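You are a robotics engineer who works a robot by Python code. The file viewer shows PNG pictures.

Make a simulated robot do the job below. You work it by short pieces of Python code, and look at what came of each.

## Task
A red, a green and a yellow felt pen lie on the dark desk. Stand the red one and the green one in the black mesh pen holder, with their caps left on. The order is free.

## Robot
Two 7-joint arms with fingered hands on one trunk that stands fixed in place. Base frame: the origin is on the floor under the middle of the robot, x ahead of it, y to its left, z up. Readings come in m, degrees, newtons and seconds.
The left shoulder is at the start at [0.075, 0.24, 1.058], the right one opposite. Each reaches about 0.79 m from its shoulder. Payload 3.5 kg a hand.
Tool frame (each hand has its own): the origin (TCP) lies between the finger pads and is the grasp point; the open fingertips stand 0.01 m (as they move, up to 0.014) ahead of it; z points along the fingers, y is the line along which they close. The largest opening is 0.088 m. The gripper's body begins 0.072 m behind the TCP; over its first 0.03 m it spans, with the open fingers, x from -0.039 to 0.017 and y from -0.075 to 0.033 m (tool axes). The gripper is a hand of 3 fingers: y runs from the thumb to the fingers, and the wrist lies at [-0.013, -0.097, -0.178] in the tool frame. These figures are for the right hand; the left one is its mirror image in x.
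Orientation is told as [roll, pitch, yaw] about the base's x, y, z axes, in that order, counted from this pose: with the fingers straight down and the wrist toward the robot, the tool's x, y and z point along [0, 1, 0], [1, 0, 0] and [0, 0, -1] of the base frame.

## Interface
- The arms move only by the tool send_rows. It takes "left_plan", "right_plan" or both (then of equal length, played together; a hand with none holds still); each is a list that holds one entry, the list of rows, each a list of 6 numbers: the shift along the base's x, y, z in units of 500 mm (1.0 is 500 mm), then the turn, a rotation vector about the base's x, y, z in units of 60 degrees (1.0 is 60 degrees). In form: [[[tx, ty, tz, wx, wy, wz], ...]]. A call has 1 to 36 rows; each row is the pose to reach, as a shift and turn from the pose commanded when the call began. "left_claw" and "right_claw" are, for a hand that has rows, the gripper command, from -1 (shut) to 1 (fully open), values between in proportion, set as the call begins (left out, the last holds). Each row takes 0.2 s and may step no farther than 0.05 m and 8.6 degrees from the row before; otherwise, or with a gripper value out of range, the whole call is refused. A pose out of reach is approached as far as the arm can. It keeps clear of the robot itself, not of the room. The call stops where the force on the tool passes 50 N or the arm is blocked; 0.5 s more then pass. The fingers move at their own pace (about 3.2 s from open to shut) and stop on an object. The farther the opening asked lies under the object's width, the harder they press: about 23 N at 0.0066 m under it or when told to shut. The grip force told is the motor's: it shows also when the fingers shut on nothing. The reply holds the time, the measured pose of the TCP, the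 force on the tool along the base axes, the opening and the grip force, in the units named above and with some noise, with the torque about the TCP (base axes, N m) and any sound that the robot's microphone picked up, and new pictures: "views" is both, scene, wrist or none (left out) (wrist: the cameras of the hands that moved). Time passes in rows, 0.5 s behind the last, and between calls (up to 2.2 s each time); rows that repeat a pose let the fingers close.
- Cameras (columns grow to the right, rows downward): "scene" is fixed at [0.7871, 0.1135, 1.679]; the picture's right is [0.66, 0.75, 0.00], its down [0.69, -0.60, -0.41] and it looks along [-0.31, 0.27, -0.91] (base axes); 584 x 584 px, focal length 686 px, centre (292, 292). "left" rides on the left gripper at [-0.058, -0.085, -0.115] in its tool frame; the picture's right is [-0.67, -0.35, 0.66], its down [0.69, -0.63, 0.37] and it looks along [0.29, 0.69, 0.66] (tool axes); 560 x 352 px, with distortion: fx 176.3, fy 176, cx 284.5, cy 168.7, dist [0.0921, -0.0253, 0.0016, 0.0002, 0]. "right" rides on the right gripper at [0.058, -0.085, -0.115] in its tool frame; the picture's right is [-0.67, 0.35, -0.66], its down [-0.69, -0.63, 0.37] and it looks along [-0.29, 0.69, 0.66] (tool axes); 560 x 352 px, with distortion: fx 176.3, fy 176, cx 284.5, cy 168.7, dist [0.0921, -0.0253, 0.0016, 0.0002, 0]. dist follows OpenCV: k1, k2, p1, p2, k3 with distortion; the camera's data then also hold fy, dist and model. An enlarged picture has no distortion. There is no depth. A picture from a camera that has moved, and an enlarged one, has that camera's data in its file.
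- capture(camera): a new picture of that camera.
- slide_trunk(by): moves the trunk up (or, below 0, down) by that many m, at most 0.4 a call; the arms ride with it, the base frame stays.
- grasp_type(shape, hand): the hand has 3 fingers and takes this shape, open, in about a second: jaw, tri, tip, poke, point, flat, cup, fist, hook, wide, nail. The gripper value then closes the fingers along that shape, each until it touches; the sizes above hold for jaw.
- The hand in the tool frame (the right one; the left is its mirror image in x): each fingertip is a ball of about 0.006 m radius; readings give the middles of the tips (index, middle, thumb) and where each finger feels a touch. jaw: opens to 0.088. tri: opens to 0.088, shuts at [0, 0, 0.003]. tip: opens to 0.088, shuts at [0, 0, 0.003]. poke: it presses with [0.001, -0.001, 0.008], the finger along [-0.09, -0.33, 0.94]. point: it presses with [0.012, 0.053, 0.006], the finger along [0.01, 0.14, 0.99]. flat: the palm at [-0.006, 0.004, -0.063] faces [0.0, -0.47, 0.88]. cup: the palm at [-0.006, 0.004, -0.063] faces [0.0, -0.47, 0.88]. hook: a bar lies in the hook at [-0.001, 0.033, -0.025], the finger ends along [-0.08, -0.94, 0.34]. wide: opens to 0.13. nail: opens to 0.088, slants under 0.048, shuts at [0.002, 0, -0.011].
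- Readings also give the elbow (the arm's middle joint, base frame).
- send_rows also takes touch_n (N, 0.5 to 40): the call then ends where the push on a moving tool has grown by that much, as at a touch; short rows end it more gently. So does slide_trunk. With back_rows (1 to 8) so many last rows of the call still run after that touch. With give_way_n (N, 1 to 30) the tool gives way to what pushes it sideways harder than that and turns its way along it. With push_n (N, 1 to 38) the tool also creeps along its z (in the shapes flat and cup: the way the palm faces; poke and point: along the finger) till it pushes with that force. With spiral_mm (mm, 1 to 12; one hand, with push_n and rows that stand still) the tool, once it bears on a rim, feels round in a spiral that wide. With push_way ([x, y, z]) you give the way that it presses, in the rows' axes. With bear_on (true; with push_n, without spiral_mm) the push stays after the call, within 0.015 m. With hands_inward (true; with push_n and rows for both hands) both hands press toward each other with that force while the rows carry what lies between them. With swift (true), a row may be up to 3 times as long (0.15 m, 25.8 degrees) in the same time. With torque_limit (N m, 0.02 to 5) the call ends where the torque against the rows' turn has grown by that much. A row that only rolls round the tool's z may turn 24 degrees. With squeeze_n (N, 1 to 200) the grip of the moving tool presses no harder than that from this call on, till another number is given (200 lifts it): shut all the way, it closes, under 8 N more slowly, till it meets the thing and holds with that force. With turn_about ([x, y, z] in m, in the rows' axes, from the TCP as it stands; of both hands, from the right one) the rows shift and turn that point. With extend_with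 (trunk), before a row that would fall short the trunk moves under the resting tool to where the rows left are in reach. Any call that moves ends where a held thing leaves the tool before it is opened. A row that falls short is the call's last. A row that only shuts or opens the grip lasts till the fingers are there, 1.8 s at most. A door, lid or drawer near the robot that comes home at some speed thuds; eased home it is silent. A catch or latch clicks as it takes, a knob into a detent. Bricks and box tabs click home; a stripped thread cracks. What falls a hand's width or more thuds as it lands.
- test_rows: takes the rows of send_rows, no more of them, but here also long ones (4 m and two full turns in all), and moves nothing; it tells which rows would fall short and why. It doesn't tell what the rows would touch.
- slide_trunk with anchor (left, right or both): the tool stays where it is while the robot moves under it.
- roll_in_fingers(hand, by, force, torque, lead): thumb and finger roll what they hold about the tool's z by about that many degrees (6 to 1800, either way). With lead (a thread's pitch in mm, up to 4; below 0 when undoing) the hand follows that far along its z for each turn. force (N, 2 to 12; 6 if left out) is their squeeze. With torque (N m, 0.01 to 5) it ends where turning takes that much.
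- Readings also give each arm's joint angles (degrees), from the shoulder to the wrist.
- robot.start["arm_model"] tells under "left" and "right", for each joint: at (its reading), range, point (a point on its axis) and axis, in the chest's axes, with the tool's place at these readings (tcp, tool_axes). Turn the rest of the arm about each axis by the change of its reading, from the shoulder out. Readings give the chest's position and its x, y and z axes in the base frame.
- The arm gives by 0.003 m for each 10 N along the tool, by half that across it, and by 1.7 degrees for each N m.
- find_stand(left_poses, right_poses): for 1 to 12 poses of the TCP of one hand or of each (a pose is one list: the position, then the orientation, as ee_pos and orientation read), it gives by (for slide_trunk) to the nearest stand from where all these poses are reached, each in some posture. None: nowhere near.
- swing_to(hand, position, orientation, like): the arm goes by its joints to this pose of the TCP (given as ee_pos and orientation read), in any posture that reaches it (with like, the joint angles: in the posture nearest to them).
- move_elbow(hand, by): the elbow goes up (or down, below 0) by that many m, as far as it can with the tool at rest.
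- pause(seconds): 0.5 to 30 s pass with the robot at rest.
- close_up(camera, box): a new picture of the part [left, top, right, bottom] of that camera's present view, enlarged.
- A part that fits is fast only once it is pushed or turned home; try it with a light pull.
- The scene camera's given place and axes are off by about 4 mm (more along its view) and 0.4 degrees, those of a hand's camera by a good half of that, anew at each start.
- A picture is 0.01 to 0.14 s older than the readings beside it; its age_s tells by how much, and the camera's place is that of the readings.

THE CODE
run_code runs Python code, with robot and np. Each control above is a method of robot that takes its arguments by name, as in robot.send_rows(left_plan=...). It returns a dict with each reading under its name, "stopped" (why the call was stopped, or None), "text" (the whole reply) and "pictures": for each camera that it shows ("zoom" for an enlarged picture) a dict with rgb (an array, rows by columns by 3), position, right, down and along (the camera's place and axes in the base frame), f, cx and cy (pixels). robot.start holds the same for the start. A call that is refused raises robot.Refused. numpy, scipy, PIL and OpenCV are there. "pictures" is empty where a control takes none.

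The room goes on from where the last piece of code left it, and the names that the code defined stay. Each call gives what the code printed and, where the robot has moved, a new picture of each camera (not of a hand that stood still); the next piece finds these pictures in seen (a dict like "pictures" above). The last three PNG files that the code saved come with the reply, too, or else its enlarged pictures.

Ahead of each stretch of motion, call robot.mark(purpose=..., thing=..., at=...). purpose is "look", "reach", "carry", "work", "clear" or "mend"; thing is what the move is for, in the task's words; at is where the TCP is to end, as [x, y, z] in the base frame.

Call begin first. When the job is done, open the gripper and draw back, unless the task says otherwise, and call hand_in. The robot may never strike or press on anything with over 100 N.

Request:
begin()

```text
The code runs in /workdir/runs/start0.
time: 0.0
left_ee_pos: [0.3461, 0.4418, 1.0799]
left_orientation: [0.1, 0.0, -0.2]
left_wrist_force: [-1.1, -0.6, 0.2]
left_wrist_torque: [0.02, -0.02, -0.03]
left_width: 0.088
left_gripper_force: 0.2
left_shape: jaw
left_fingertips: [[-0.0051, 0.0484, 0.002], [0.0089, 0.0497, 0.0029], [-0.0001, -0.0497, 0.0009]]
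left_joint angles: [-29.0, 85.0, 85.9, 121.0, 137.0, -113.7, 60.6]
left_elbow: [0.0392, 0.5392, 1.0774]
right_ee_pos: [0.401, 0.0564, 1.0754]
right_orientation: [-0.1, 0.0, 0.1]
right_wrist_force: [0.5, -0.2, -0.4]
right_wrist_torque: [-0.01, 0.03, 0.0]
right_width: 0.0873
right_gripper_force: 0.1
right_shape: jaw
right_fingertips: [[0.0048, 0.0487, 0.0016], [-0.0093, 0.0493, 0.0035], [-0.0002, -0.0503, 0.0018]]
right_joint angles: [149.0, 39.9, -86.7, 112.1, -112.8, 99.0, -107.0]
right_elbow: [0.3128, -0.2425, 1.3041]
trunk travel left (down, up): [-0.146, 0.309]
chest position: [0.0479, 0.0032, 1.0617]
chest axes: [[0.968, -0.0006, -0.251], [0.0002, 1.0, -0.0018], [0.251, 0.0017, 0.968]]
at 0 s; pictures: scene, right, left
```

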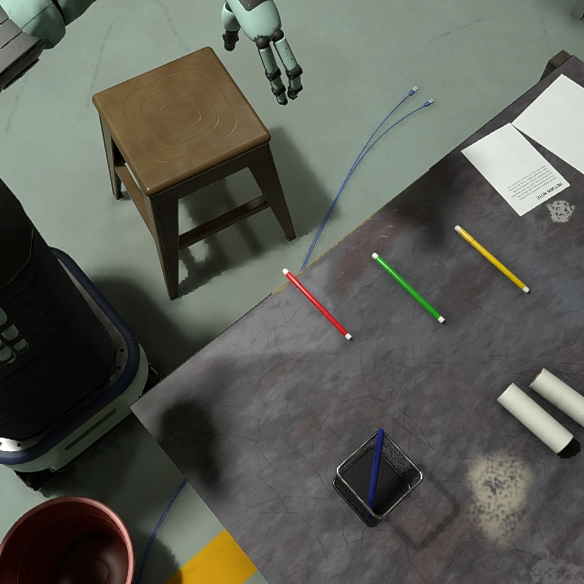

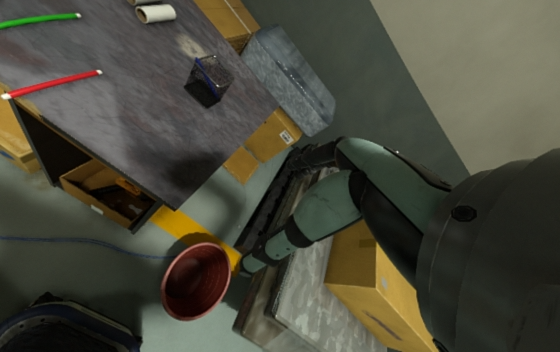

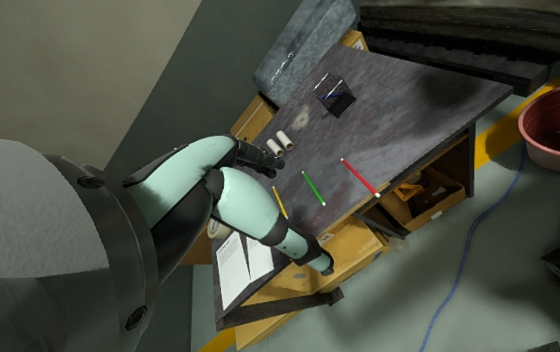

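```python
from PIL import Image
print(robot.start.keys())
for k,p in robot.start['pictures'].items():
    print(k,{a:(b if a!='rgb' else b.shape) for a,b in p.items()})
print(robot.start['arm_model'])
Z={}
for n,b in dict(red=[265,250,370,355],green=[355,235,460,340],holder=[320,415,440,535]).items():
    r=robot.close_up(camera='scene',box=b)
    Z[n]=r['pictures']['zoom']
    print({a:(b if a!='rgb' else b.shape) for a,b in Z[n].items()})
    Image.fromarray(Z[n]['rgb']).save(n+'.png')
```

```text
dict_keys(['stopped', 'text', 'time', 'left_ee_pos', 'left_orientation', 'left_wrist_force', 'left_wrist_torque', 'left_width', 'left_gripper_force', 'left_shape', 'left_fingertips', 'left_joint angles', 'left_elbow', 'right_ee_pos', 'right_orientation', 'right_wrist_force', 'right_wrist_torque', 'right_width', 'right_gripper_force', 'right_shape', 'right_fingertips', 'right_joint angles', 'right_elbow', 'trunk travel left (down, up)', 'chest position', 'chest axes', 'pictures', 'arm_model'])
scene {'position': array([0.7871, 0.1135, 1.679 ]), 'right': array([0.6568, 0.7541, 0.    ]), 'down': array([ 0.6867, -0.5981, -0.4132]), 'along': array([-0.3116,  0.2714, -0.9106]), 'f': 685.7, 'cx': 292.0, 'cy': 292.0, 'age_s': 0.052, 'rgb': (584, 584, 3)}
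right {'position': array([0.3165, 0.1142, 1.1902]), 'right': array([ 0.3491, -0.6701,  0.6551]), 'down': array([-0.6301, -0.6853, -0.3653]), 'along': array([ 0.6937, -0.2852, -0.6615]), 'f': 176.3, 'cx': 284.5, 'cy': 168.7, 'fy': 176.0, 'dist': array([ 0.0921, -0.0253,  0.0016,  0.0002,  0.    ]), 'model': 'radial', 'age_s': 0.02, 'rgb': (352, 560, 3)}
left {'position': array([0.2597, 0.3852, 1.1941]), 'right': array([-0.3492, -0.6694, -0.6557]), 'down': array([-0.6276,  0.6867, -0.3668]), 'along': array([ 0.6958,  0.2835, -0.66  ]), 'f': 176.3, 'cx': 284.5, 'cy': 168.7, 'fy': 176.0, 'dist': array([ 0.0921, -0.0253,  0.0016,  0.0002,  0.    ]), 'model': 'radial', 'age_s': 0.027, 'rgb': (352, 560, 3)}
{'left': {'at': [-28.96, 85.04, 85.85, 121.03, 137.03, -113.65, 60.59], 'range': [[-66.0, 170.0], [-23.0, 147.0], [-147.0, 147.0], [2.0, 144.0], [-164.0, 164.0], [-164.0, 164.0], [-172.0, 172.0]], 'point': [[0.0368, 0.1711, 0.001], [0.0272, 0.2378, 0.0034], [0.0106, 0.3265, -0.0002], [-0.0132, 0.5373, 0.0159], [0.0383, 0.5273, 0.0962], [0.1413, 0.4505, 0.2421], [0.1844, 0.4506, 0.208]], 'axis': [[0.0012, -0.9548, -0.2972], [0.8761, 0.1443, -0.46], [0.1829, -0.9823, 0.0401], [0.8416, 0.1353, -0.5229], [-0.5298, 0.3955, -0.7503], [-0.8603, -0.4241, -0.2827], [-0.7843, -0.0018, 0.6204]], 'slides': [False, False, False, False, False, False, False], 'tcp': [0.28, 0.4382, 0.0945], 'tool_axes': [[0.0002, 1.0, 0.0033], [0.9675, -0.001, 0.2531], [0.2531, 0.0031, -0.9675]]}, 'right': {'at': [148.99, 39.88, -86.75, 112.08, -112.82, 99.01, -106.98], 'range': [[-66.0, 170.0], [-23.0, 147.0], [-147.0, 147.0], [2.0, 144.0], [-164.0, 164.0], [-164.0, 164.0], [-172.0, 172.0]], 'point': [[0.037, -0.1749, 0.0004], [0.0472, -0.2314, 0.0356], [0.0899, -0.2437, 0.1143], [0.1939, -0.2439, 0.2999],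 [0.2046, -0.1486, 0.3002], [0.1969, 0.039, 0.2498], [0.24, 0.0391, 0.2156]], 'axis': [[-0.0004, -0.9559, 0.2939], [0.8585, -0.151, -0.4901], [0.473, -0.1361, 0.8705], [-0.8683, 0.0952, 0.4868], [-0.0395, 0.965, -0.2594], [-0.1228, 0.2556, -0.959], [0.7836, 0.0027, -0.6212]], 'slides': [False, False, False, False, False, False, False], 'tcp': [0.3355, 0.0522, 0.1022], 'tool_axes': [[-0.0011, 1.0, 0.0029], [0.9677, 0.0004, 0.252], [0.252, 0.0031, -0.9677]]}}
{'position': array([0.7871, 0.1135, 1.679 ]), 'right': array([0.6568, 0.7541, 0.    ]), 'down': array([ 0.6867, -0.5981, -0.4132]), 'along': array([-0.3116,  0.2714, -0.9106]), 'f': 3813.8, 'cx': 150.2, 'cy': 233.6, 'age_s': 0.052, 'rgb': (584, 584, 3)}
{'position': array([0.7871, 0.1135, 1.679 ]), 'right': array([0.6568, 0.7541, 0.    ]), 'down': array([ 0.6867, -0.5981, -0.4132]), 'along': array([-0.3116,  0.2714, -0.9106]), 'f': 3813.8, 'cx': -350.4, 'cy': 317.0, 'age_s': 0.052, 'rgb': (584, 584, 3)}
{'position': array([0.7871, 0.1135, 1.679 ]), 'right': array([0.6568, 0.7541, 0.    ]), 'down': array([ 0.6867, -0.5981, -0.4132]), 'along': array([-0.3116,  0.2714, -0.9106]), 'f': 3337.1, 'cx': -136.3, 'cy': -598.6, 'age_s': 0.052, 'rgb': (584, 584, 3)}
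at 0 s; pictures: red.png, green.png, holder.png
```

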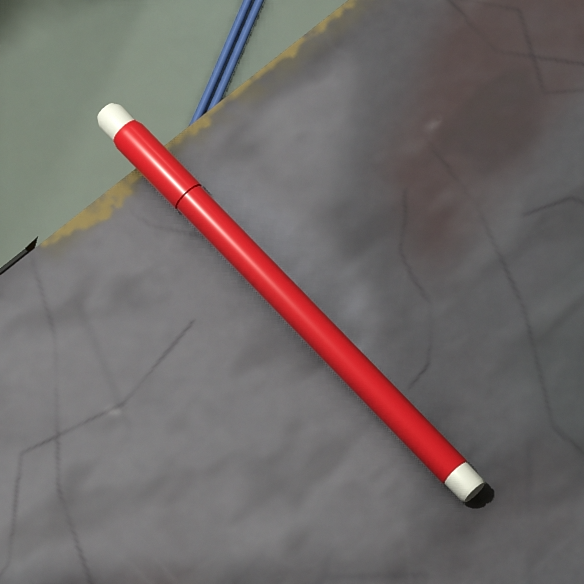

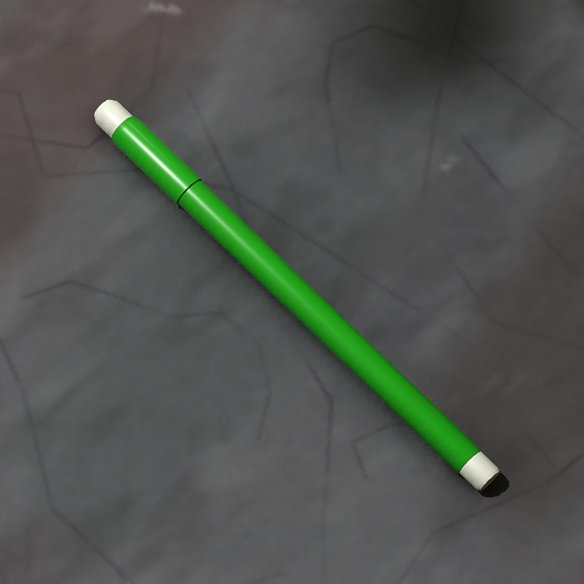

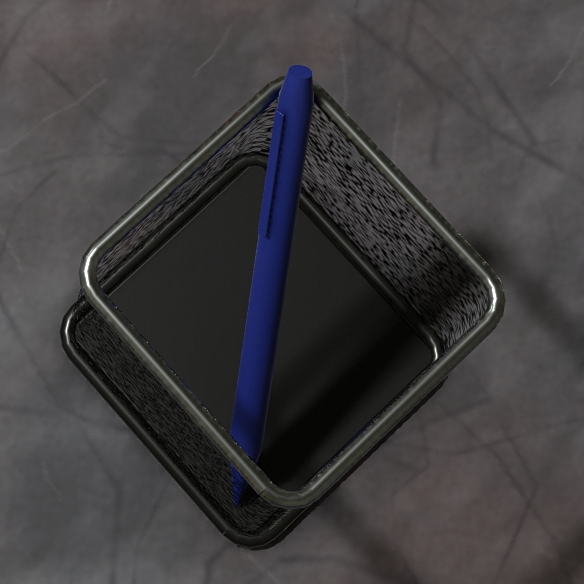

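```python
for n,c,b in [('r_pens','right',[0,0,120,120]),('r_holder','right',[170,42,250,122]),('l_pens','left',[290,130,390,230])]:
    r=robot.close_up(camera=c,box=b)
    Z[n]=r['pictures']['zoom']
    print({a:(b if a!='rgb' else b.shape) for a,b in Z[n].items()})
    Image.fromarray(Z[n]['rgb']).save(n+'.png')
```

```text
{'position': array([0.3165, 0.1142, 1.1902]), 'right': array([ 0.3491, -0.6701,  0.6551]), 'down': array([-0.6301, -0.6853, -0.3653]), 'along': array([ 0.6937, -0.2852, -0.6615]), 'f': 505.6, 'cx': 901.1, 'cy': 480.7, 'age_s': 0.02, 'rgb': (350, 560, 3)}
{'position': array([0.3165, 0.1142, 1.1902]), 'right': array([ 0.3491, -0.6701,  0.6551]), 'down': array([-0.6301, -0.6853, -0.3653]), 'along': array([ 0.6937, -0.2852, -0.6615]), 'f': 800.6, 'cx': 606.2, 'cy': 555.4, 'age_s': 0.02, 'rgb': (350, 560, 3)}
{'position': array([0.2597, 0.3852, 1.1941]), 'right': array([-0.3492, -0.6694, -0.6557]), 'down': array([-0.6276,  0.6867, -0.3668]), 'along': array([ 0.6958,  0.2835, -0.66  ]), 'f': 621.5, 'cx': 89.7, 'cy': 136.1, 'age_s': 0.027, 'rgb': (350, 560, 3)}
at 0 s; pictures: r_pens.png, r_holder.png, l_pens.png
```

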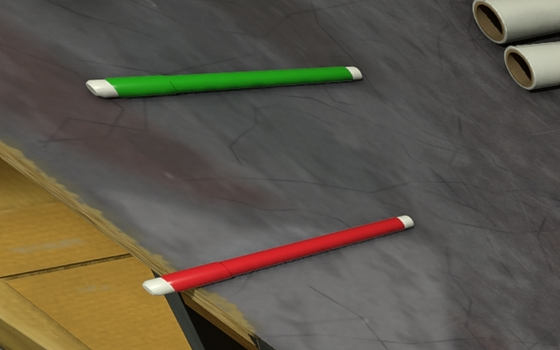

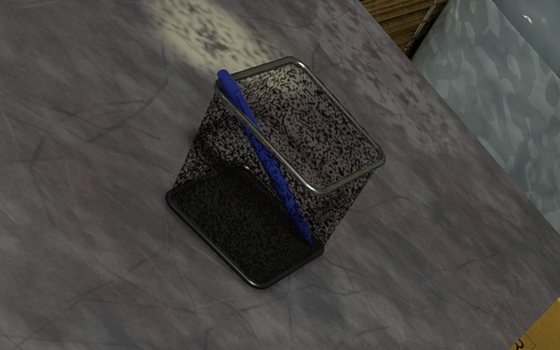

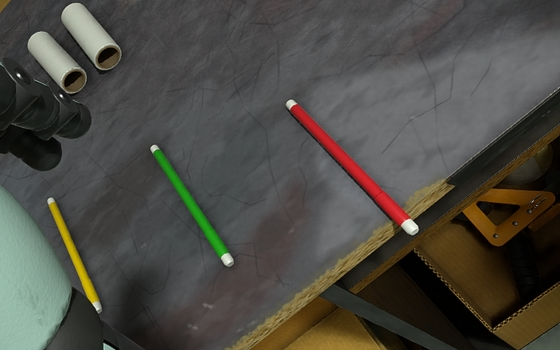

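```python
np.set_printoptions(precision=4,suppress=True)
def ray(p,u,v):
    d=p['right']*(u-p['cx'])/p['f']+p['down']*(v-p['cy'])/p.get('fy',p['f'])+p['along']
    return np.array(p['position']),d/np.linalg.norm(d)
def tri(*obs):
    A=np.zeros((3,3));b=np.zeros(3);R=[]
    for p,u,v in obs:
        o,d=ray(p,u,v);M=np.eye(3)-np.outer(d,d);A+=M;b+=M@o;R.append((o,M))
    x=np.linalg.solve(A,b)
    return x,[round(float(np.linalg.norm(M@(x-o))),4) for o,M in R]
def onz(p,u,v,z):
    o,d=ray(p,u,v);return o+d*(z-o[2])/d[2]
def proj(p,x):
    d=np.array(x)-p['position'];w=d@p['along']
    return np.array([p['cx']+p['f']*(d@p['right'])/w,p['cy']+p.get('fy',p['f'])*(d@p['down'])/w])
print('red cap/white',tri((Z['red'],124,130),(Z['r_pens'],169,284),(Z['l_pens'],406,223)))
print('red end/white',tri((Z['red'],456,472),(Z['r_pens'],401,223),(Z['l_pens'],294,107)))
print('green cap/white',tri((Z['green'],122,126),(Z['r_pens'],113,87.5),(Z['l_pens'],225,256)))
print('green end/white',tri((Z['green'],470,462),(Z['r_pens'],350,73.5),(Z['l_pens'],157,152)))
for n,a,b in [('Lcorner',(86,272),(318,192)),('bottom',(292,500),(383,158)),('R',(499,295),(294,60)),('bluetop',(299,72),(222,73)),('L base',(66,327),(262,286))]:
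    print(n,tri((Z['holder'],*a),(Z['r_holder'],*b)))
r=robot.close_up(camera='left',box=[300,65,370,125]);Z['l_holder']=r['pictures']['zoom']
Image.fromarray(Z['l_holder']['rgb']).resize((1120,700),Image.LANCZOS).save('lh.png')
```

```text
red cap/white (array([0.4436, 0.4018, 0.7511]), [0.0033, 0.0038, 0.0014])
red end/white (array([0.5752, 0.4012, 0.7525]), [0.0038, 0.0043, 0.0012])
green cap/white (array([0.5138, 0.5218, 0.7524]), [0.0031, 0.0041, 0.0017])
green end/white (array([0.6451, 0.5212, 0.7527]), [0.0036, 0.0049, 0.0021])
Lcorner (array([0.7156, 0.2438, 0.8486]), [0.0047, 0.0047])
bottom (array([0.7868, 0.2445, 0.8476]), [0.0051, 0.0051])
R (array([0.7858, 0.3167, 0.8482]), [0.0041, 0.0041])
bluetop (array([0.7154, 0.3161, 0.8575]), [0.0038, 0.0038])
L base (array([0.7149, 0.2434, 0.7578]), [0.006, 0.006])
at 0 s; pictures: lh.png
```

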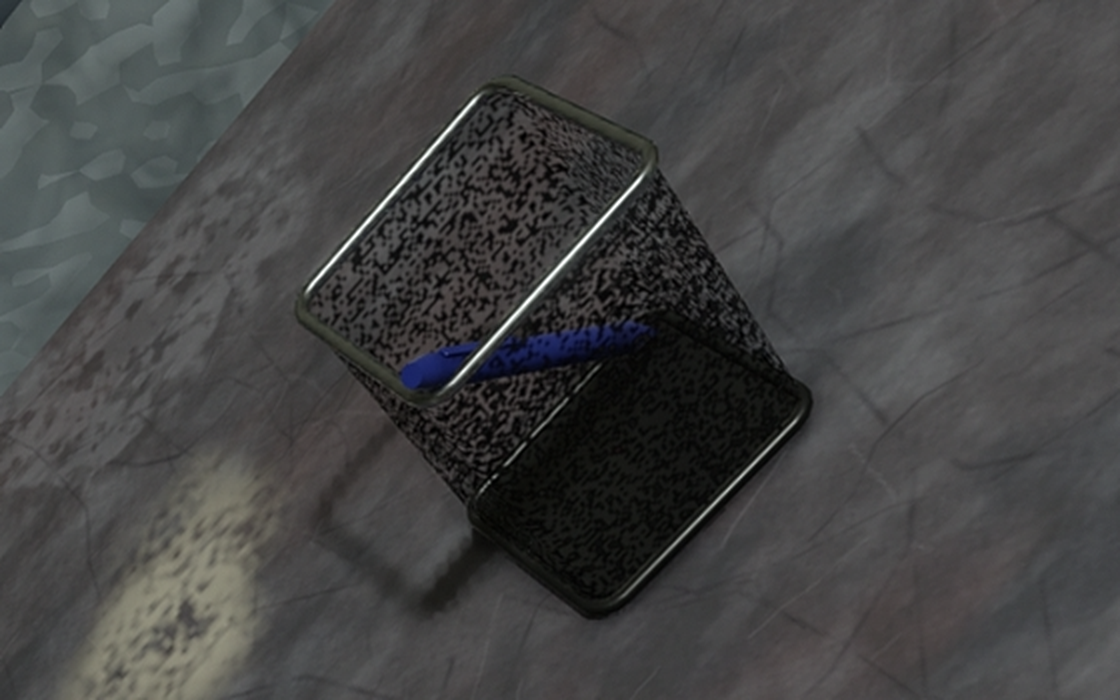

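```python
from scipy.spatial.transform import Rotation as Rot, Slerp
for n,a,b,c in [('near right',(86,272),(318,192),(652,158)),('far right',(292,500),(383,158),(500,82)),('far left',(499,295),(294,60),(300,308)),('bluetop',(299,72),(222,73),(410,377)),('L base',(66,327),(262,286),(806,400))]:
    print(n,tri((Z['holder'],*a),(Z['r_holder'],*b),(Z['l_holder'],c[0]/2,c[1]/2)), tri((Z['r_holder'],*b),(Z['l_holder'],c[0]/2,c[1]/2)), tri((Z['holder'],*a),(Z['l_holder'],c[0]/2,c[1]/2)))
B0=np.array([[0,1,0],[1,0,0],[0,0,-1.]]).T
def o2R(o): return Rot.from_euler('xyz',o,degrees=True).as_matrix()@B0
def R2o(R): return Rot.from_matrix(R@B0.T).as_euler('xyz',degrees=True)
def row(p0,R0,p,R):
    return list((np.array(p)-p0)/0.5)+list(Rot.from_matrix(R@R0.T).as_rotvec(degrees=True)/60)
def Rplace(hyaw,pitch=0):
    a=np.radians(hyaw);b=np.radians(pitch)
    h=np.array([np.cos(a),np.sin(a),0]);dn=np.array([0,0,-1.])
    z=h*np.cos(b)+dn*np.sin(b);x=dn*np.cos(b)-h*np.sin(b)
    return np.array([x,np.cross(z,x),z]).T
cp=np.array(robot.start['left_ee_pos']);cR=o2R(robot.start['left_orientation'])
Rg=o2R([0,0,-90]);print(Rg)
for pen in ([0.485,0.401],[0.555,0.5215]):
  for hy in (-45,-70,-90,-110,-135):
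    P=[(pen+[0.81],Rg),(pen+[0.745],Rg),(pen+[0.85],Rg),([0.75,0.28,0.98],Rplace(hy,10)),([0.75,0.28,0.86],Rplace(hy,10))]
    r=robot.test_rows(left_plan=[[row(cp,cR,p,R) for p,R in P]])
    print(pen,hy,r['text'])
```

```text
near right (array([0.7157, 0.2446, 0.8458]), [0.0045, 0.0053, 0.0018]) (array([0.7256, 0.2422, 0.8379]), [0.0014, 0.0014]) (array([0.7139, 0.2473, 0.8458]), [0.0018, 0.0018])
far right (array([0.7869, 0.2447, 0.8454]), [0.0052, 0.0053, 0.0018]) (array([0.7967, 0.242 , 0.8384]), [0.0014, 0.0014]) (array([0.7852, 0.2474, 0.8454]), [0.0026, 0.0026])
far left (array([0.7863, 0.3177, 0.8456]), [0.0038, 0.0048, 0.0017]) (array([0.7969, 0.3173, 0.8383]), [0.0013, 0.0013]) (array([0.7845, 0.32  , 0.8455]), [0.0014, 0.0014])
bluetop (array([0.7158, 0.3173, 0.8548]), [0.0034, 0.0046, 0.0018]) (array([0.7252, 0.3171, 0.8476]), [0.0013, 0.0013]) (array([0.7139, 0.3195, 0.8548]), [0.001, 0.001])
L base (array([0.7152, 0.2445, 0.7534]), [0.0056, 0.0069, 0.0025]) (array([0.7283, 0.2416, 0.7403]), [0.0021, 0.0021]) (array([0.7129, 0.248 , 0.7535]), [0.0022, 0.0022])
[[ 1.  0.  0.]
 [ 0. -1.  0.]
 [ 0.  0. -1.]]
[0.485, 0.401] -45 every row is in reach
left fingertips at the last pose, as now bent (base frame): [[0.785, 0.312, 0.866], [0.784, 0.314, 0.852], [0.714, 0.243, 0.862]]
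[0.485, 0.401] -70 every row is in reach
left fingertips at the last pose, as now bent (base frame): [[0.795, 0.293, 0.866], [0.796, 0.295, 0.852], [0.702, 0.261, 0.862]]
[0.485, 0.401] -90 left hand would fall short: row 5 (row 5: the arm is stretched; short by 0.12 m and 0.0 degrees; the last pose is in reach with the trunk moved by -0.1 m; with extend_with the robot looks for a place from which the rows are in reach)
left fingertips at the last pose, as now bent (base frame): [[0.797, 0.276, 0.866], [0.798, 0.278, 0.852], [0.698, 0.278, 0.862]]
[0.485, 0.401] -110 left hand would fall short: row 4, 5 (row 4: the arm is stretched; short by 0.165 m and 55.0 degrees; no clear posture reaches the last pose from here; with extend_with the robot looks for a place from which the rows are in reach)
left fingertips at the last pose, as now bent (base frame): [[0.793, 0.26, 0.866], [0.795, 0.261, 0.852], [0.701, 0.295, 0.862]]
[0.485, 0.401] -135 left hand would fall short: row 4, 5 (row 4: joint 5 at its end (1 is at the shoulder); short by 0.196 m and 60.0 degrees; no clear posture reaches the last pose from here; with extend_with the robot looks for a place from which the rows are in reach)
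left fingertips at the last pose, as now bent (base frame): [[0.781, 0.243, 0.866], [0.783, 0.243, 0.852], [0.712, 0.314, 0.862]]
[0.555, 0.5215] -45 left hand would fall short: row 1, 2, 3, 4 (row 1: the arm is stretched; short by 0.012 m and 3.0 degrees; another posture of the arm reaches the last pose; with extend_with the robot looks for a place from which the rows are in reach)
left fingertips at the last pose, as now bent (base frame): [[0.785, 0.312, 0.866], [0.784, 0.314, 0.852], [0.714, 0.243, 0.862]]
[0.555, 0.5215] -70 left hand would fall short: row 1, 2, 3, 4, 5 (row 1: the arm is stretched; short by 0.012 m and 3.0 degrees; another posture of the arm reaches the last pose; with extend_with the robot looks for a place from which the rows are in reach)
left fingertips at the last pose, as now bent (base frame): [[0.795, 0.293, 0.866], [0.796, 0.295, 0.852], [0.702, 0.261, 0.862]]
[0.555, 0.5215] -90 left hand would fall short: row 1, 2, 3, 4, 5 (row 1: the arm is stretched; short by 0.012 m and 3.0 degrees; the last pose is in reach with the trunk moved by -0.1 m; with extend_with the robot looks for a place from which the rows are in reach)
left fingertips at the last pose, as now bent (base frame): [[0.797, 0.276, 0.866], [0.798, 0.278, 0.852], [0.698, 0.278, 0.862]]
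[0.555, 0.5215] -110 left hand would fall short: row 1, 2, 3, 4, 5 (row 1: the arm is stretched; short by 0.012 m and 3.0 degrees; no clear posture reaches the last pose from here; with extend_with the robot looks for a place from which the rows are in reach)
left fingertips at the last pose, as now bent (base frame): [[0.793, 0.26, 0.866], [0.795, 0.261, 0.852], [0.701, 0.295, 0.862]]
[0.555, 0.5215] -135 left hand would fall short: row 1, 2, 3, 4, 5 (row 1: the arm is stretched; short by 0.012 m and 3.0 degrees; no clear posture reaches the last pose from here; with extend_with the robot looks for a place from which the rows are in reach)
left fingertips at the last pose, as now bent (base frame): [[0.781, 0.243, 0.866], [0.783, 0.243, 0.852], [0.712, 0.314, 0.862]]
at 0 s; pictures: scene
```

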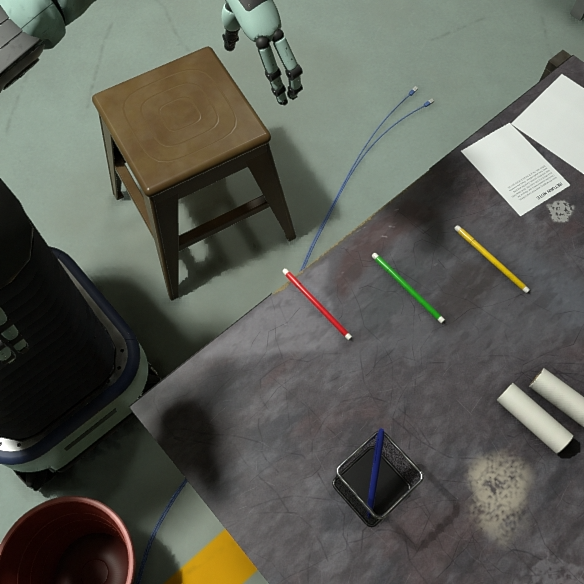

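```python
from scipy.optimize import least_squares
AM=robot.start['arm_model']['left']
q0=np.array(AM['at']);rng=np.array(AM['range']);PT=np.array(AM['point']);AX=np.array(AM['axis']);AX/=np.linalg.norm(AX,axis=1)[:,None]
chP=np.array(robot.start['chest position']);chR=np.array(robot.start['chest axes']).T
def fk(q,dz=0):
    R=np.eye(3);t=np.zeros(3);pts=[]
    for i in range(7):
        pts.append(R@PT[i]+t)
        Ri=Rot.from_rotvec(AX[i]*np.radians(q[i]-q0[i])).as_matrix()
        t=R@(PT[i]-Ri@PT[i])+t;R=R@Ri
    c=chP+[0,0,dz]
    return c+chR@(R@np.array(AM['tcp'])+t),chR@R@np.array(AM['tool_axes']).T,[c+chR@p for p in pts]
def ik(p,R,qi,dz=0,w=1e-5):
    def f(q):
        a,b,_=fk(q,dz);return np.r_[a-p,0.2*Rot.from_matrix(b@R.T).as_rotvec(),w*(q-qi)]
    s=least_squares(f,np.clip(qi,rng[:,0]+1.1,rng[:,1]-1.1),bounds=(rng[:,0]+1,rng[:,1]-1),max_nfev=60)
    return s.x,np.linalg.norm(s.fun[:6])
print(fk(q0))
def track(P,q,dz=0,n=8):
    p0,R0,_=fk(q,dz)
    for p,R in P:
        sl=Slerp([0,1],Rot.from_matrix([R0,R]));em=0
        for s in np.linspace(0,1,n+1)[1:]:
            q,e=ik(p0+(np.array(p)-p0)*s,sl(s).as_matrix(),q,dz,1e-4);em=max(em,e)
        print(np.round(p,3),np.round(q),round(em,4),'elbow',fk(q,dz)[2][3].round(2),'j6',fk(q,dz)[2][5].round(2));p0=np.array(p);R0=R
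    return q
for dz in (0,-0.1):
  for pen in ([0.485,0.401],[0.555,0.5215]):
    print(dz,pen)
    P=[(pen+[0.81],Rg),(pen+[0.745],Rg),(pen+[0.85],Rg),([0.75,0.28,0.98],Rplace(-60,10)),([0.75,0.28,0.86],Rplace(-60,10))]
    track(P,q0,dz)
print(robot.find_stand(left_poses=[[0.555,0.5215,0.745,0,0,-90],[0.485,0.401,0.745,0,0,-90],[0.75,0.28,0.98]+list(R2o(Rplace(-60,10))),[0.75,0.28,0.85]+list(R2o(Rplace(-60,10)))])['text'])
print(robot.test_rows(left_plan=[[row(cp,cR,[0.555,0.5215,z],Rg) for z in (0.81,0.745)]])['text'])
```

```text
(array([0.3427, 0.4414, 1.0821]), array([[ 0.0012,  1.0001,  0.0022],
       [ 1.    , -0.0012,  0.0013],
       [ 0.0013,  0.0022, -1.0001]]), [array([0.0838, 0.1743, 1.0531]), array([0.0751, 0.241 , 1.0577]), array([0.0582, 0.3297, 1.0583]), array([0.0392, 0.5405, 1.0794]), array([0.1092, 0.5306, 1.1443]), array([0.2455, 0.454 , 1.2598]), array([0.2787, 0.454 , 1.2159])])
0 [0.485, 0.401]
[0.485 0.401 0.81 ] [  35.   64.   -4.   82.  141. -120.  -38.] 0.0001 elbow [0.21 0.49 0.94] j6 [0.5  0.5  0.99]
[0.485 0.401 0.745] [  33.   57.   -3.   77.  132. -117.  -46.] 0.0 elbow [0.21 0.48 0.9 ] j6 [0.5  0.5  0.92]
[0.485 0.401 0.85 ] [  38.   69.   -5.   83.  147. -121.  -34.] 0.0 elbow [0.22 0.5  0.96] j6 [0.5  0.5  1.03]
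[0.75 0.28 0.98] [ 56.  53. -20.  75.  85. -27.  72.] 0.0011 elbow [0.3  0.44 0.94] j6 [0.58 0.39 1.  ]
[0.75 0.28 0.86] [ 48.  40. -12.  63. 102. -24.  36.] 0.0001 elbow [0.29 0.39 0.88] j6 [0.58 0.39 0.88]
0 [0.555, 0.5215]
[0.555 0.522 0.81 ] [  73.   58.  -14.   13.  128. -135.  -70.] 0.0096 elbow [0.33 0.43 1.02] j6 [0.56 0.61 0.99]
[0.555 0.522 0.745] [  69.   55.  -20.   11.  127. -122.  -83.] 0.0175 elbow [0.33 0.42 0.99] j6 [0.55 0.6  0.93]
[0.555 0.522 0.85 ] [  79.   60.  -23.   11.  138. -140.  -65.] 0.0155 elbow [0.34 0.43 1.05] j6 [0.56 0.61 1.03]
[0.75 0.28 0.98] [ 88.  39. -20.   3. 146. -65.   9.] 0.0693 elbow [0.39 0.33 1.04] j6 [0.65 0.44 0.99]
[0.75 0.28 0.86] [ 76.  33. -11.   3. 153. -59. -11.] 0.0677 elbow [0.38 0.32 0.97] j6 [0.62 0.42 0.85]
-0.1 [0.485, 0.401]
[0.485 0.401 0.81 ] [  44.   78.  -11.   84.  156. -120.  -32.] 0.0003 elbow [0.22 0.51 0.91] j6 [0.5  0.5  0.99]
[0.485 0.401 0.745] [  38.   71.   -9.   83.  147. -116.  -38.] 0.0 elbow [0.21 0.51 0.88] j6 [0.5  0.5  0.92]
[0.485 0.401 0.85 ] [  50.   81.  -14.   83.  162. -124.  -28.] 0.0 elbow [0.23 0.51 0.94] j6 [0.5  0.5  1.03]
[0.75 0.28 0.98] [ 71.  67. -36.  76.  90. -27.  86.] 0.0011 elbow [0.31 0.46 0.93] j6 [0.58 0.39 1.  ]
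[0.75 0.28 0.86] [ 59.  60. -36.  74.  91. -14.  70.] 0.0002 elbow [0.3  0.45 0.87] j6 [0.58 0.39 0.88]
-0.1 [0.555, 0.5215]
[0.555 0.522 0.81 ] [  84.   63.  -22.   14.  146. -153.  -51.] 0.0066 elbow [0.34 0.43 0.97] j6 [0.56 0.61 0.99]
[0.555 0.522 0.745] [  79.   60.  -26.   11.  140. -139.  -67.] 0.0071 elbow [0.34 0.43 0.94] j6 [0.56 0.61 0.92]
[0.555 0.522 0.85 ] [  91.   64.  -29.   11.  155. -159.  -44.] 0.0084 elbow [0.34 0.43 1.  ] j6 [0.56 0.61 1.03]
[0.75 0.28 0.98] [100.  43. -37.   3. 148. -68.  26.] 0.072 elbow [0.4  0.32 1.  ] j6 [0.66 0.44 1.01]
[0.75 0.28 0.86] [ 86.  38. -26.   3. 155. -64.   6.] 0.0727 elbow [0.39 0.33 0.93] j6 [0.65 0.44 0.86]
by: None
left hand would fall short: row 1, 2 (row 1: the arm is stretched; short by 0.012 m and 3.0 degrees; the last pose is in reach with the trunk moved by -0.05 m; with extend_with the robot looks for a place from which the rows are in reach)
left fingertips at the last pose, as now bent (base frame): [[0.548, 0.472, 0.745], [0.562, 0.471, 0.744], [0.553, 0.571, 0.746]]
at 0 s; pictures: scene
```

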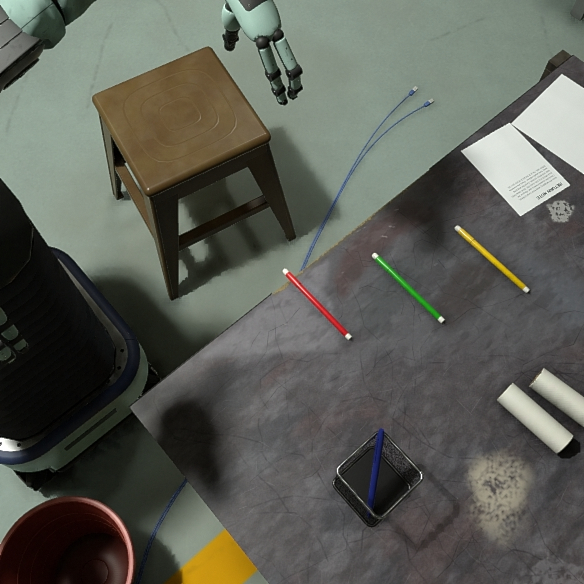

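```python
robot.mark(purpose='reach',thing='red felt pen',at=[0.485,0.401,0.752])
r=robot.grasp_type(shape='nail',hand='left');print(r['text'])
def Rgr(t,yaw=0): return Rot.from_euler('z',yaw,degrees=True).as_matrix()@Rot.from_euler('y',-t,degrees=True).as_matrix()@Rg
for t in (0,5,10,15,20):
    print(t,robot.find_stand(left_poses=[[0.555,0.5215,z]+list(R2o(Rgr(t))) for z in (0.74,0.8)])['text'], robot.test_rows(left_plan=[[row(cp,cR,[0.555,0.5215,z],Rgr(t)) for z in (0.80,0.74)]])['text'].split('\n')[0])
for hy in (-20,-40,-60):
    print(hy,robot.find_stand(left_poses=[[0.75,0.28,z]+list(R2o(Rplace(hy,20))) for z in (0.98,0.85)])['text'])
r=robot.close_up(camera='scene',box=[205,0,320,115]);Image.fromarray(r['pictures']['zoom']['rgb']).save('a.png')
r=robot.close_up(camera='left',box=[180,120,400,290]);Image.fromarray(r['pictures']['zoom']['rgb']).save('b.png')
```

```text
time: 0.9
left_ee_pos: [0.346, 0.4414, 1.08]
left_orientation: [0.0, 0.1, -0.2]
left_wrist_force: [0.2, 0.1, 0.2]
left_wrist_torque: [0.02, 0.0, 0.0]
left_width: 0.0881
left_gripper_force: 0.1
left_shape: nail
left_fingertips: [[-0.0007, 0.0484, 0.0018], [0.0082, -0.0039, -0.0349], [-0.0001, -0.0497, 0.0009]]
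left_joint angles: [-29.0, 85.1, 85.9, 121.0, 137.1, -113.7, 60.7]
left_elbow: [0.0392, 0.5392, 1.0774]
right_ee_pos: [0.4013, 0.0566, 1.0756]
right_orientation: [-0.2, 0.1, 0.1]
right_wrist_force: [-0.4, 0.2, 0.1]
right_wrist_torque: [0.01, -0.04, -0.03]
right_width: 0.0874
right_gripper_force: 0.1
right_shape: jaw
right_fingertips: [[0.0048, 0.0487, 0.0016], [-0.0093, 0.0493, 0.0035], [-0.0002, -0.0503, 0.0018]]
right_joint angles: [149.0, 39.8, -86.8, 111.9, -112.8, 99.0, -107.1]
right_elbow: [0.3093, -0.2408, 1.3027]
trunk travel left (down, up): [-0.146, 0.309]
chest position: [0.0479, 0.0032, 1.0617]
chest axes: [[0.968, -0.0004, -0.251], [0.0, 1.0, -0.0018], [0.251, 0.0018, 0.968]]
0 by: None left hand would fall short: row 1, 2 (row 1: the arm is stretched; short by 0.014 m and 3.0 degrees; the last pose is in reach with the trunk moved by -0.05 m; with extend_with the robot looks for a place from which the rows are in reach)
5 by: None left hand would fall short: row 2 (row 2: the arm is stretched; short by 0.06 m and 0.0 degrees; the last pose is in reach with the trunk moved by -0.1 m; with extend_with the robot looks for a place from which the rows are in reach)
10 by: -0.1 every row is in reach
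15 by: -0.1 every row is in reach
20 by: -0.1 every row is in reach
-20 by: -0.1
-40 by: -0.1
-60 by: -0.1
at 1 s; pictures: scene, a.png, b.png
```

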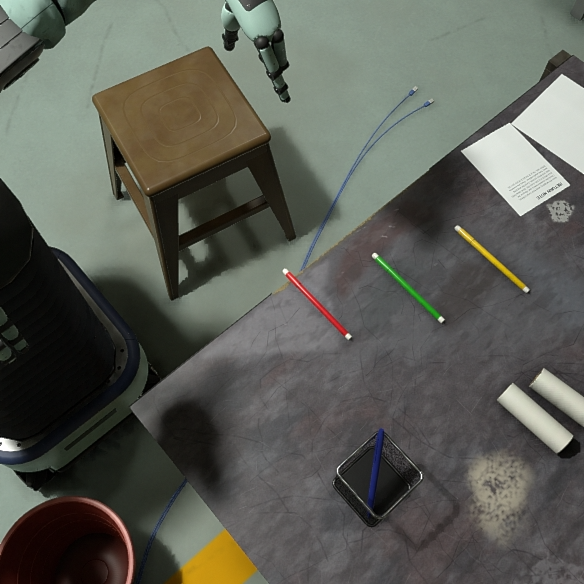

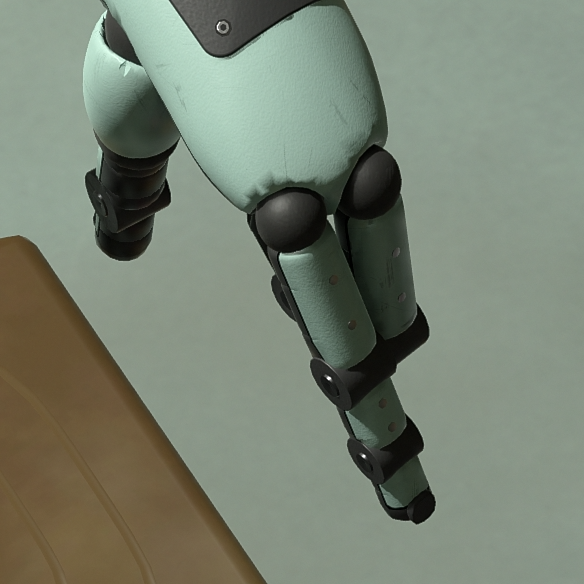

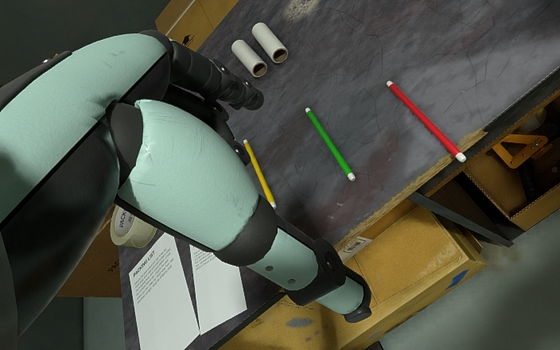

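```python
def brief(r):
    print({k:r[k] for k in ('stopped','time','left_ee_pos','left_orientation','left_wrist_force','left_wrist_torque','left_width','left_gripper_force','left_fingertips','left_joint angles','left_elbow')})
    known=('time','left_ee','left_ori','left_wrist','left_width','left_gripper','left_shape','left_fingertips','left_joint','left_elbow','right_','trunk','chest')
    print([l for l in r['text'].split('\n') if not l.startswith(known)])
def sync(r):
    global cp,cR
    cp=np.array(r['left_ee_pos']);cR=o2R(r['left_orientation'])
def claw(w): return float(-1+2*w/0.088)
def line(p,R,n,p0=None,R0=None,ease=True):
    p0=cp if p0 is None else np.array(p0);R0=cR if R0 is None else R0
    sl=Slerp([0,1],Rot.from_matrix([R0,R]));out=[]
    for s in np.linspace(0,1,n+1)[1:]:
        if ease: s=min(1,0.5*s+0.5*(3*s*s-2*s**3))
        out.append((p0+(np.array(p)-p0)*s,sl(s).as_matrix()))
    return out
def test(P): return robot.test_rows(left_plan=[[row(cp,cR,p,R) for p,R in P]])['text']
def go(P,**k):
    global cp,cR,last
    r=robot.send_rows(left_plan=[[[float(v) for v in row(cp,cR,p,R)] for p,R in P]],**k)
    if r['stopped'] or 'push_n' in k: sync(r)
    else: cp,cR=np.array(P[-1][0],float),P[-1][1]
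    brief(r);last=r;return r
robot.mark(purpose='reach',thing='red felt pen',at=[0.485,0.402,0.79])
r=robot.slide_trunk(by=-0.1);print(r['text']);sync(r)
P=line([0.485,0.402,0.79],Rg,15)
t=test(P);print(t)
if t.startswith('every'): r=go(P,left_claw=claw(0.022))
```

```text
time: 2.7
left_ee_pos: [0.3428, 0.4408, 0.9818]
left_orientation: [0.0, 0.0, -0.2]
left_wrist_force: [0.0, -0.8, -0.8]
left_wrist_torque: [0.0, -0.01, 0.01]
left_width: 0.0881
left_gripper_force: 0.1
left_shape: nail
left_fingertips: [[-0.0007, 0.0484, 0.0018], [0.0085, -0.0031, -0.039], [-0.0001, -0.0497, 0.0009]]
left_joint angles: [-48.0, 75.7, 115.5, 122.9, 145.9, -108.7, 53.9]
left_elbow: [0.0258, 0.5196, 0.9856]
right_ee_pos: [0.4374, 0.0563, 0.9134]
right_orientation: [0.0, 7.9, 0.0]
right_wrist_force: [0.2, 0.3, -0.2]
right_wrist_torque: [-0.03, 0.01, -0.01]
right_width: 0.0874
right_gripper_force: 0.1
right_shape: jaw
right_fingertips: [[0.0048, 0.0487, 0.0016], [-0.0093, 0.0493, 0.0035], [-0.0002, -0.0503, 0.0018]]
right_joint angles: [154.1, 40.4, -87.0, 113.3, -111.0, 99.6, -105.9]
right_elbow: [0.3862, -0.2394, 1.1502]
trunk travel left (down, up): [-0.046, 0.409]
chest position: [0.1011, -0.0005, 0.9422]
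chest axes: [[0.9053, -0.0007, -0.4249], [0.0, 1.0, -0.0015], [0.4249, 0.0013, 0.9053]]
the right hand was carried 0.036 m aside
every row is in reach
left fingertips at the last pose, as now bent (base frame): [[0.486, 0.353, 0.788], [0.494, 0.405, 0.829], [0.486, 0.452, 0.789]]
{'stopped': "stopped in row 14 (right hand): the arm was blocked (arm near the robot's body); the commanded pose is now the measured one", 'time': 5.9, 'left_ee_pos': [0.4667, 0.409, 0.813], 'left_orientation': [-0.3, -0.3, -77.3], 'left_wrist_force': [-0.2, 0.8, 0.5], 'left_wrist_torque': [0.02, 0.03, -0.02], 'left_width': 0.0223, 'left_gripper_force': 0.0, 'left_fingertips': [[-0.0026, 0.0167, -0.0106], [0.0084, -0.0033, -0.0394], [-0.0016, -0.0181, -0.0124]], 'left_joint angles': [-21.8, 100.4, 48.7, 98.8, 162.6, -90.7, -43.4], 'left_elbow': [0.1711, 0.5367, 0.9878]}
["left joints allow a turn about the tool's z of: [0.0, -150.0]", 'stops so far: 1', "stopped in row 14 (right hand): the arm was blocked (arm near the robot's body); the commanded pose is now the measured one"]
at 6 s; pictures: scene, right, left
```

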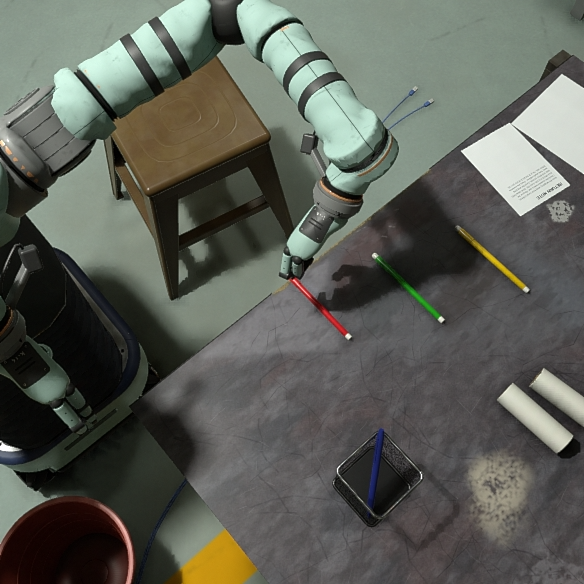

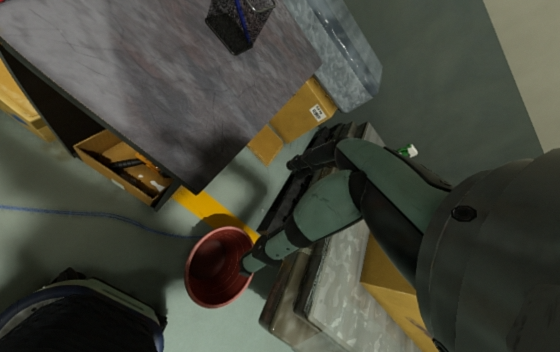

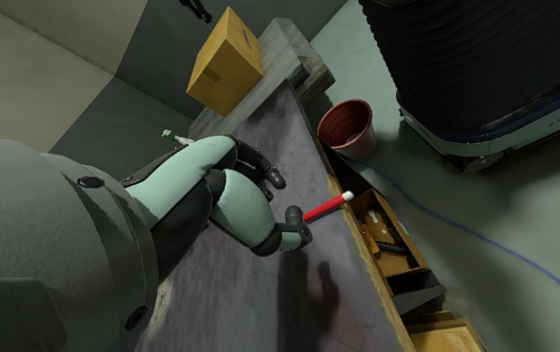

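```python
print(last['text'])
r=robot.close_up(camera='left',box=[240,150,400,255]);Z['l1']=r['pictures']['zoom']
Image.fromarray(Z['l1']['rgb']).resize((1120,700),Image.LANCZOS).save('a.png')
print({a:(b if a!='rgb' else b.shape) for a,b in Z['l1'].items()})
print(test(line([0.485,0.402,0.78],Rg,4)))
```

```text
time: 5.9
left_ee_pos: [0.4667, 0.409, 0.813]
left_orientation: [-0.3, -0.3, -77.3]
left_wrist_force: [-0.2, 0.8, 0.5]
left_wrist_torque: [0.02, 0.03, -0.02]
left_width: 0.0223
left_gripper_force: 0.0
left_shape: nail
left_fingertips: [[-0.0026, 0.0167, -0.0106], [0.0084, -0.0033, -0.0394], [-0.0016, -0.0181, -0.0124]]
left_joint angles: [-21.8, 100.4, 48.7, 98.8, 162.6, -90.7, -43.4]
left_elbow: [0.1711, 0.5367, 0.9878]
right_ee_pos: [0.4389, 0.0559, 0.9112]
right_orientation: [0.0, 7.9, 0.1]
right_wrist_force: [0.4, 0.1, -0.2]
right_wrist_torque: [0.0, 0.01, -0.02]
right_width: 0.0874
right_gripper_force: 0.1
right_shape: jaw
right_fingertips: [[0.0048, 0.0487, 0.0016], [-0.0093, 0.0493, 0.0035], [-0.0002, -0.0503, 0.0018]]
right_joint angles: [154.2, 40.4, -86.9, 113.4, -111.0, 99.7, -106.0]
right_elbow: [0.3877, -0.2416, 1.1524]
left joints allow a turn about the tool's z of: [0.0, -150.0]
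trunk travel left (down, up): [-0.046, 0.409]
chest position: [0.1013, 0.0007, 0.9401]
chest axes: [[0.9037, -0.0009, -0.4281], [0.0001, 1.0, -0.0019], [0.4281, 0.0016, 0.9037]]
stops so far: 1
stopped in row 14 (right hand): the arm was blocked (arm near the robot's body); the commanded pose is now the measured one
{'position': array([0.3922, 0.4815, 0.9282]), 'right': array([-0.7312,  0.1898, -0.6552]), 'down': array([ 0.5302,  0.7623, -0.371 ]), 'along': array([ 0.429 , -0.6188, -0.6581]), 'f': 599.1, 'cx': 165.3, 'cy': 63.4, 'age_s': 0.02, 'rgb': (350, 560, 3)}
every row is in reach
left fingertips at the last pose, as now bent (base frame): [[0.483, 0.384, 0.793], [0.493, 0.404, 0.823], [0.483, 0.419, 0.795]]
at 6 s; pictures: scene, a.png
```

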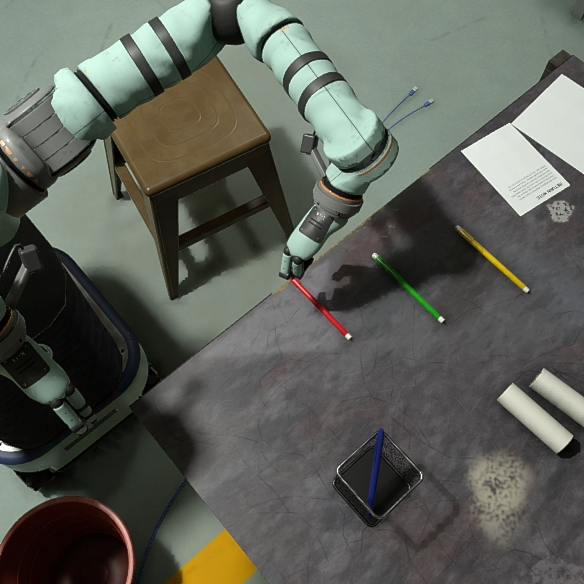

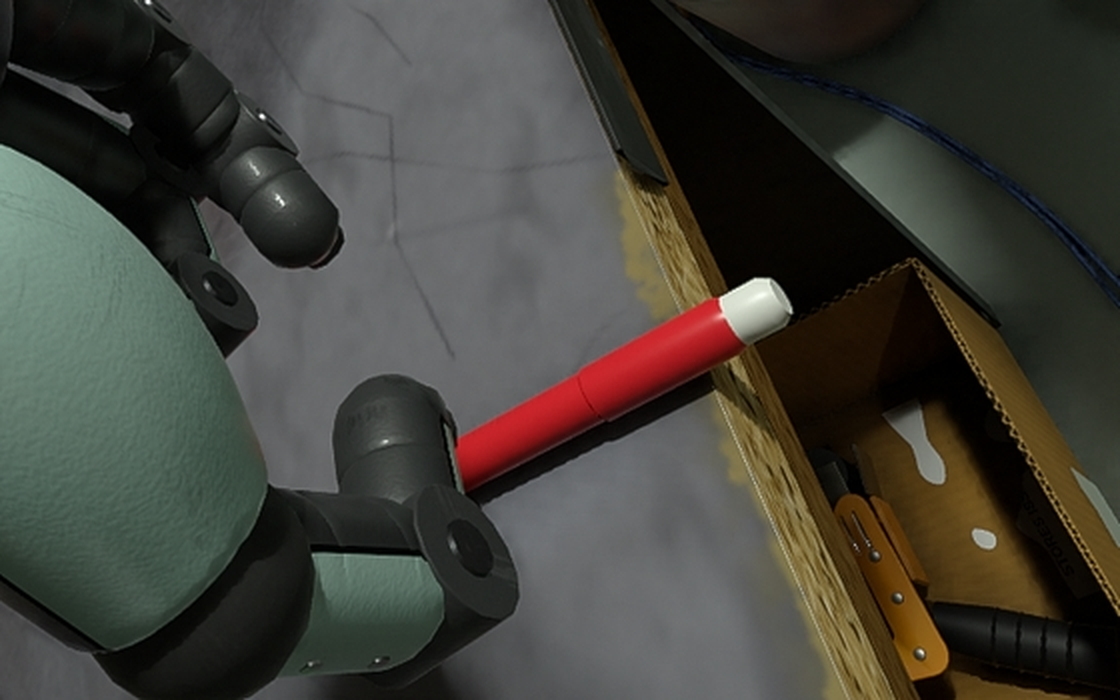

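```python
OBS={ # name: list of (picture key, cam, u, v)
'red_cw':[('red','s',124.5,130),('r_pens','r',169,284),('l_pens','l',406,223),('l1','l',733/2,321.5/2)],
'red_seam':[('red','s',188.5,197),('l1','l',593/2,397/2)],
'red_ew':[('red','s',456,472),('r_pens','r',401,223),('l_pens','l',294,107)],
'gr_cw':[('green','s',122,126),('r_pens','r',113,87.5),('l_pens','l',225,256)],
'gr_ew':[('green','s',470,462),('r_pens','r',350,73.5),('l_pens','l',157,152)],
'sc1':[('red','s',23,453),('l1','l',391/2,116/2)],
'sc2':[('red','s',122,408),('l1','l',394/2,236/2)],
'sc3':[('red','s',193,320),('l1','l',454/2,358/2)],
'h_nr':[('holder','s',86,272),('r_holder','r',318,192),('l_holder','l',326,79)],
'h_fr':[('holder','s',292,500),('r_holder','r',383,158),('l_holder','l',250,41)],
'h_fl':[('holder','s',499,295),('r_holder','r',294,60),('l_holder','l',150,154)],
'bluetop':[('holder','s',299,72),('r_holder','r',222,73),('l_holder','l',205,188.5)],
'h_base':[('holder','s',66,327),('r_holder','r',262,286),('l_holder','l',403,200)],
}
KN=[('l1','l',290/2,220/2,cp+cR@np.array(last['left_fingertips'][0])),('l1','l',386/2,427/2,cp+cR@np.array(last['left_fingertips'][2]))]
def corr(p,e):
    A=np.array([p['right'],p['down'],p['along']]).T
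    A2=A@Rot.from_rotvec(e[3:]).as_matrix()
    q=dict(p);q.update(position=p['position']+A@e[:3],right=A2[:,0],down=A2[:,1],along=A2[:,2]);return q
def BA():
    global E,X
    names=list(OBS);x0=np.r_[np.zeros(18),np.concatenate([tri(*[(Z[k],u,v) for k,c,u,v in OBS[n]])[0] for n in names])]
    sg=np.r_[[.003,.003,.006],[np.radians(.3)]*3,[.0015]*3,[np.radians(.17)]*3,[.0015]*3,[np.radians(.17)]*3]
    def f(x):
        e=dict(s=x[:6],l=x[6:12],r=x[12:18]);out=[x[:18]/sg]
        for i,n in enumerate(names):
            P=x[18+3*i:21+3*i]
            for k,c,u,v in OBS[n]:
                o,d=ray(corr(Z[k],e[c]),u,v);dist=np.linalg.norm(P-o)
                out.append(np.cross(P-o,d)/(0.0004 if c=='s' else 0.0003+0.002*dist))
        for k,c,u,v,P in KN:
            o,d=ray(corr(Z[k],e[c]),u,v);out.append(np.cross(P-o,d)/0.001)
        return np.concatenate(out)
    s=least_squares(f,x0,x_scale=0.001);x=s.x
    E=dict(s=x[:6],l=x[6:12],r=x[12:18]);X={n:x[18+3*i:21+3*i] for i,n in enumerate(names)}
    C=np.sqrt(np.diag(np.linalg.inv(s.jac.T@s.jac)))
    print('cost',s.cost,E)
    for i,n in enumerate(names): print(n,X[n],C[18+3*i:21+3*i])
for k in KN: print(proj(Z['l1'],k[4])*2)
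BA()
S=corr(Z['red'],E['s']);z=X['red_seam'][2]
print('red ends',onz(S,106,110,z),onz(S,476,493,z))
S=corr(Z['green'],E['s'])
print('green ends',onz(S,103,107,z),onz(S,190,192,z),onz(S,490,481,z))
```

```text
[301.386  209.6633]
[389.7776 425.3333]
cost 8.408320460188502 {'s': array([-0.0013,  0.0002, -0.0079, -0.0021, -0.0025,  0.0044]), 'l': array([ 0.0006, -0.0005,  0.    ,  0.0011,  0.0005, -0.0006]), 'r': array([-0.0018,  0.0001, -0.0008,  0.0007, -0.0043, -0.0018])}
red_cw [0.4417 0.4002 0.7524] [0.0007 0.0009 0.0022]
red_seam [0.4681 0.4001 0.752 ] [0.0009 0.0009 0.0021]
red_ew [0.5736 0.3999 0.7527] [0.0011 0.0011 0.0026]
gr_cw [0.512  0.5201 0.753 ] [0.001  0.0013 0.0028]
gr_ew [0.6439 0.5201 0.7519] [0.0014 0.0015 0.0028]
sc1 [0.4932 0.3195 0.7474] [0.001  0.0011 0.0018]
sc2 [0.5008 0.3474 0.7473] [0.001  0.001  0.0019]
sc3 [0.4944 0.3784 0.7474] [0.0009 0.001  0.0019]
h_nr [0.7151 0.2434 0.8446] [0.0017 0.0013 0.0023]
h_fr [0.7873 0.2442 0.8435] [0.0021 0.0014 0.0024]
h_fl [0.7864 0.3165 0.8437] [0.002  0.0013 0.0024]
bluetop [0.715  0.3158 0.8536] [0.0016 0.0012 0.0022]
h_base [0.7143 0.2438 0.7525] [0.0018 0.0014 0.0028]
red ends [0.4336 0.4005 0.752 ] [0.5812 0.4    0.752 ]
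green ends [0.5041 0.5207 0.752 ] [0.5385 0.5204 0.752 ] [0.6511 0.5201 0.752 ]
at 6 s; pictures: none, as the robot has not moved
```

```python
robot.mark(purpose='reach',thing='red felt pen',at=[0.481,0.3994,0.744])
r=go(line([0.481,0.3994,0.762],Rg,7))
print(r['right_ee_pos'],r['chest position'])
r=robot.close_up(camera='left',box=[240,150,400,255]);Z['l2']=r['pictures']['zoom']
from PIL import ImageDraw
def show(p,name,pts=(),cam=None,s=2):
    im=Image.fromarray(p['rgb']);im=im.resize((im.width*s,im.height*s),Image.LANCZOS);d=ImageDraw.Draw(im)
    q=corr(p,E[cam]) if cam else p
    for x in pts:
        u,v=proj(q,x)*s;d.ellipse([u-3,v-3,u+3,v+3],outline='cyan')
    im.save(name)
def tips(r): return [np.array(r['left_ee_pos'])+o2R(r['left_orientation'])@np.array(t) for t in r['left_fingertips']]
print(tips(last))
show(Z['l2'],'a.png',[X['red_cw'],X['red_seam'],[0.479,0.4001,0.752]]+tips(last),'l')
```

```text
{'stopped': "stopped in row 2 (right hand): the arm was blocked (arm near the robot's body); the commanded pose is now the measured one", 'time': 6.7, 'left_ee_pos': [0.4679, 0.4092, 0.8116], 'left_orientation': [-0.4, -0.4, -77.7], 'left_wrist_force': [0.5, 0.8, 0.0], 'left_wrist_torque': [-0.02, 0.0, 0.0], 'left_width': 0.0223, 'left_gripper_force': 0.1, 'left_fingertips': [[-0.0026, 0.0167, -0.0106], [0.0084, -0.0033, -0.0394], [-0.0016, -0.0181, -0.0124]], 'left_joint angles': [-21.6, 100.8, 48.0, 98.5, 163.0, -90.5, -44.1], 'left_elbow': [0.1736, 0.5347, 0.9889]}
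["left joints allow a turn about the tool's z of: [0.0, -150.0]", 'stops so far: 2', "stopped in row 2 (right hand): the arm was blocked (arm near the robot's body); the commanded pose is now the measured one"]
[0.4392, 0.056, 0.911] [0.1015, 0.0007, 0.9401]
[array([0.469 , 0.3924, 0.8223]), array([0.4756, 0.4145, 0.8509]), array([0.4625, 0.4266, 0.8239])]
at 7 s; pictures: scene, a.png
```

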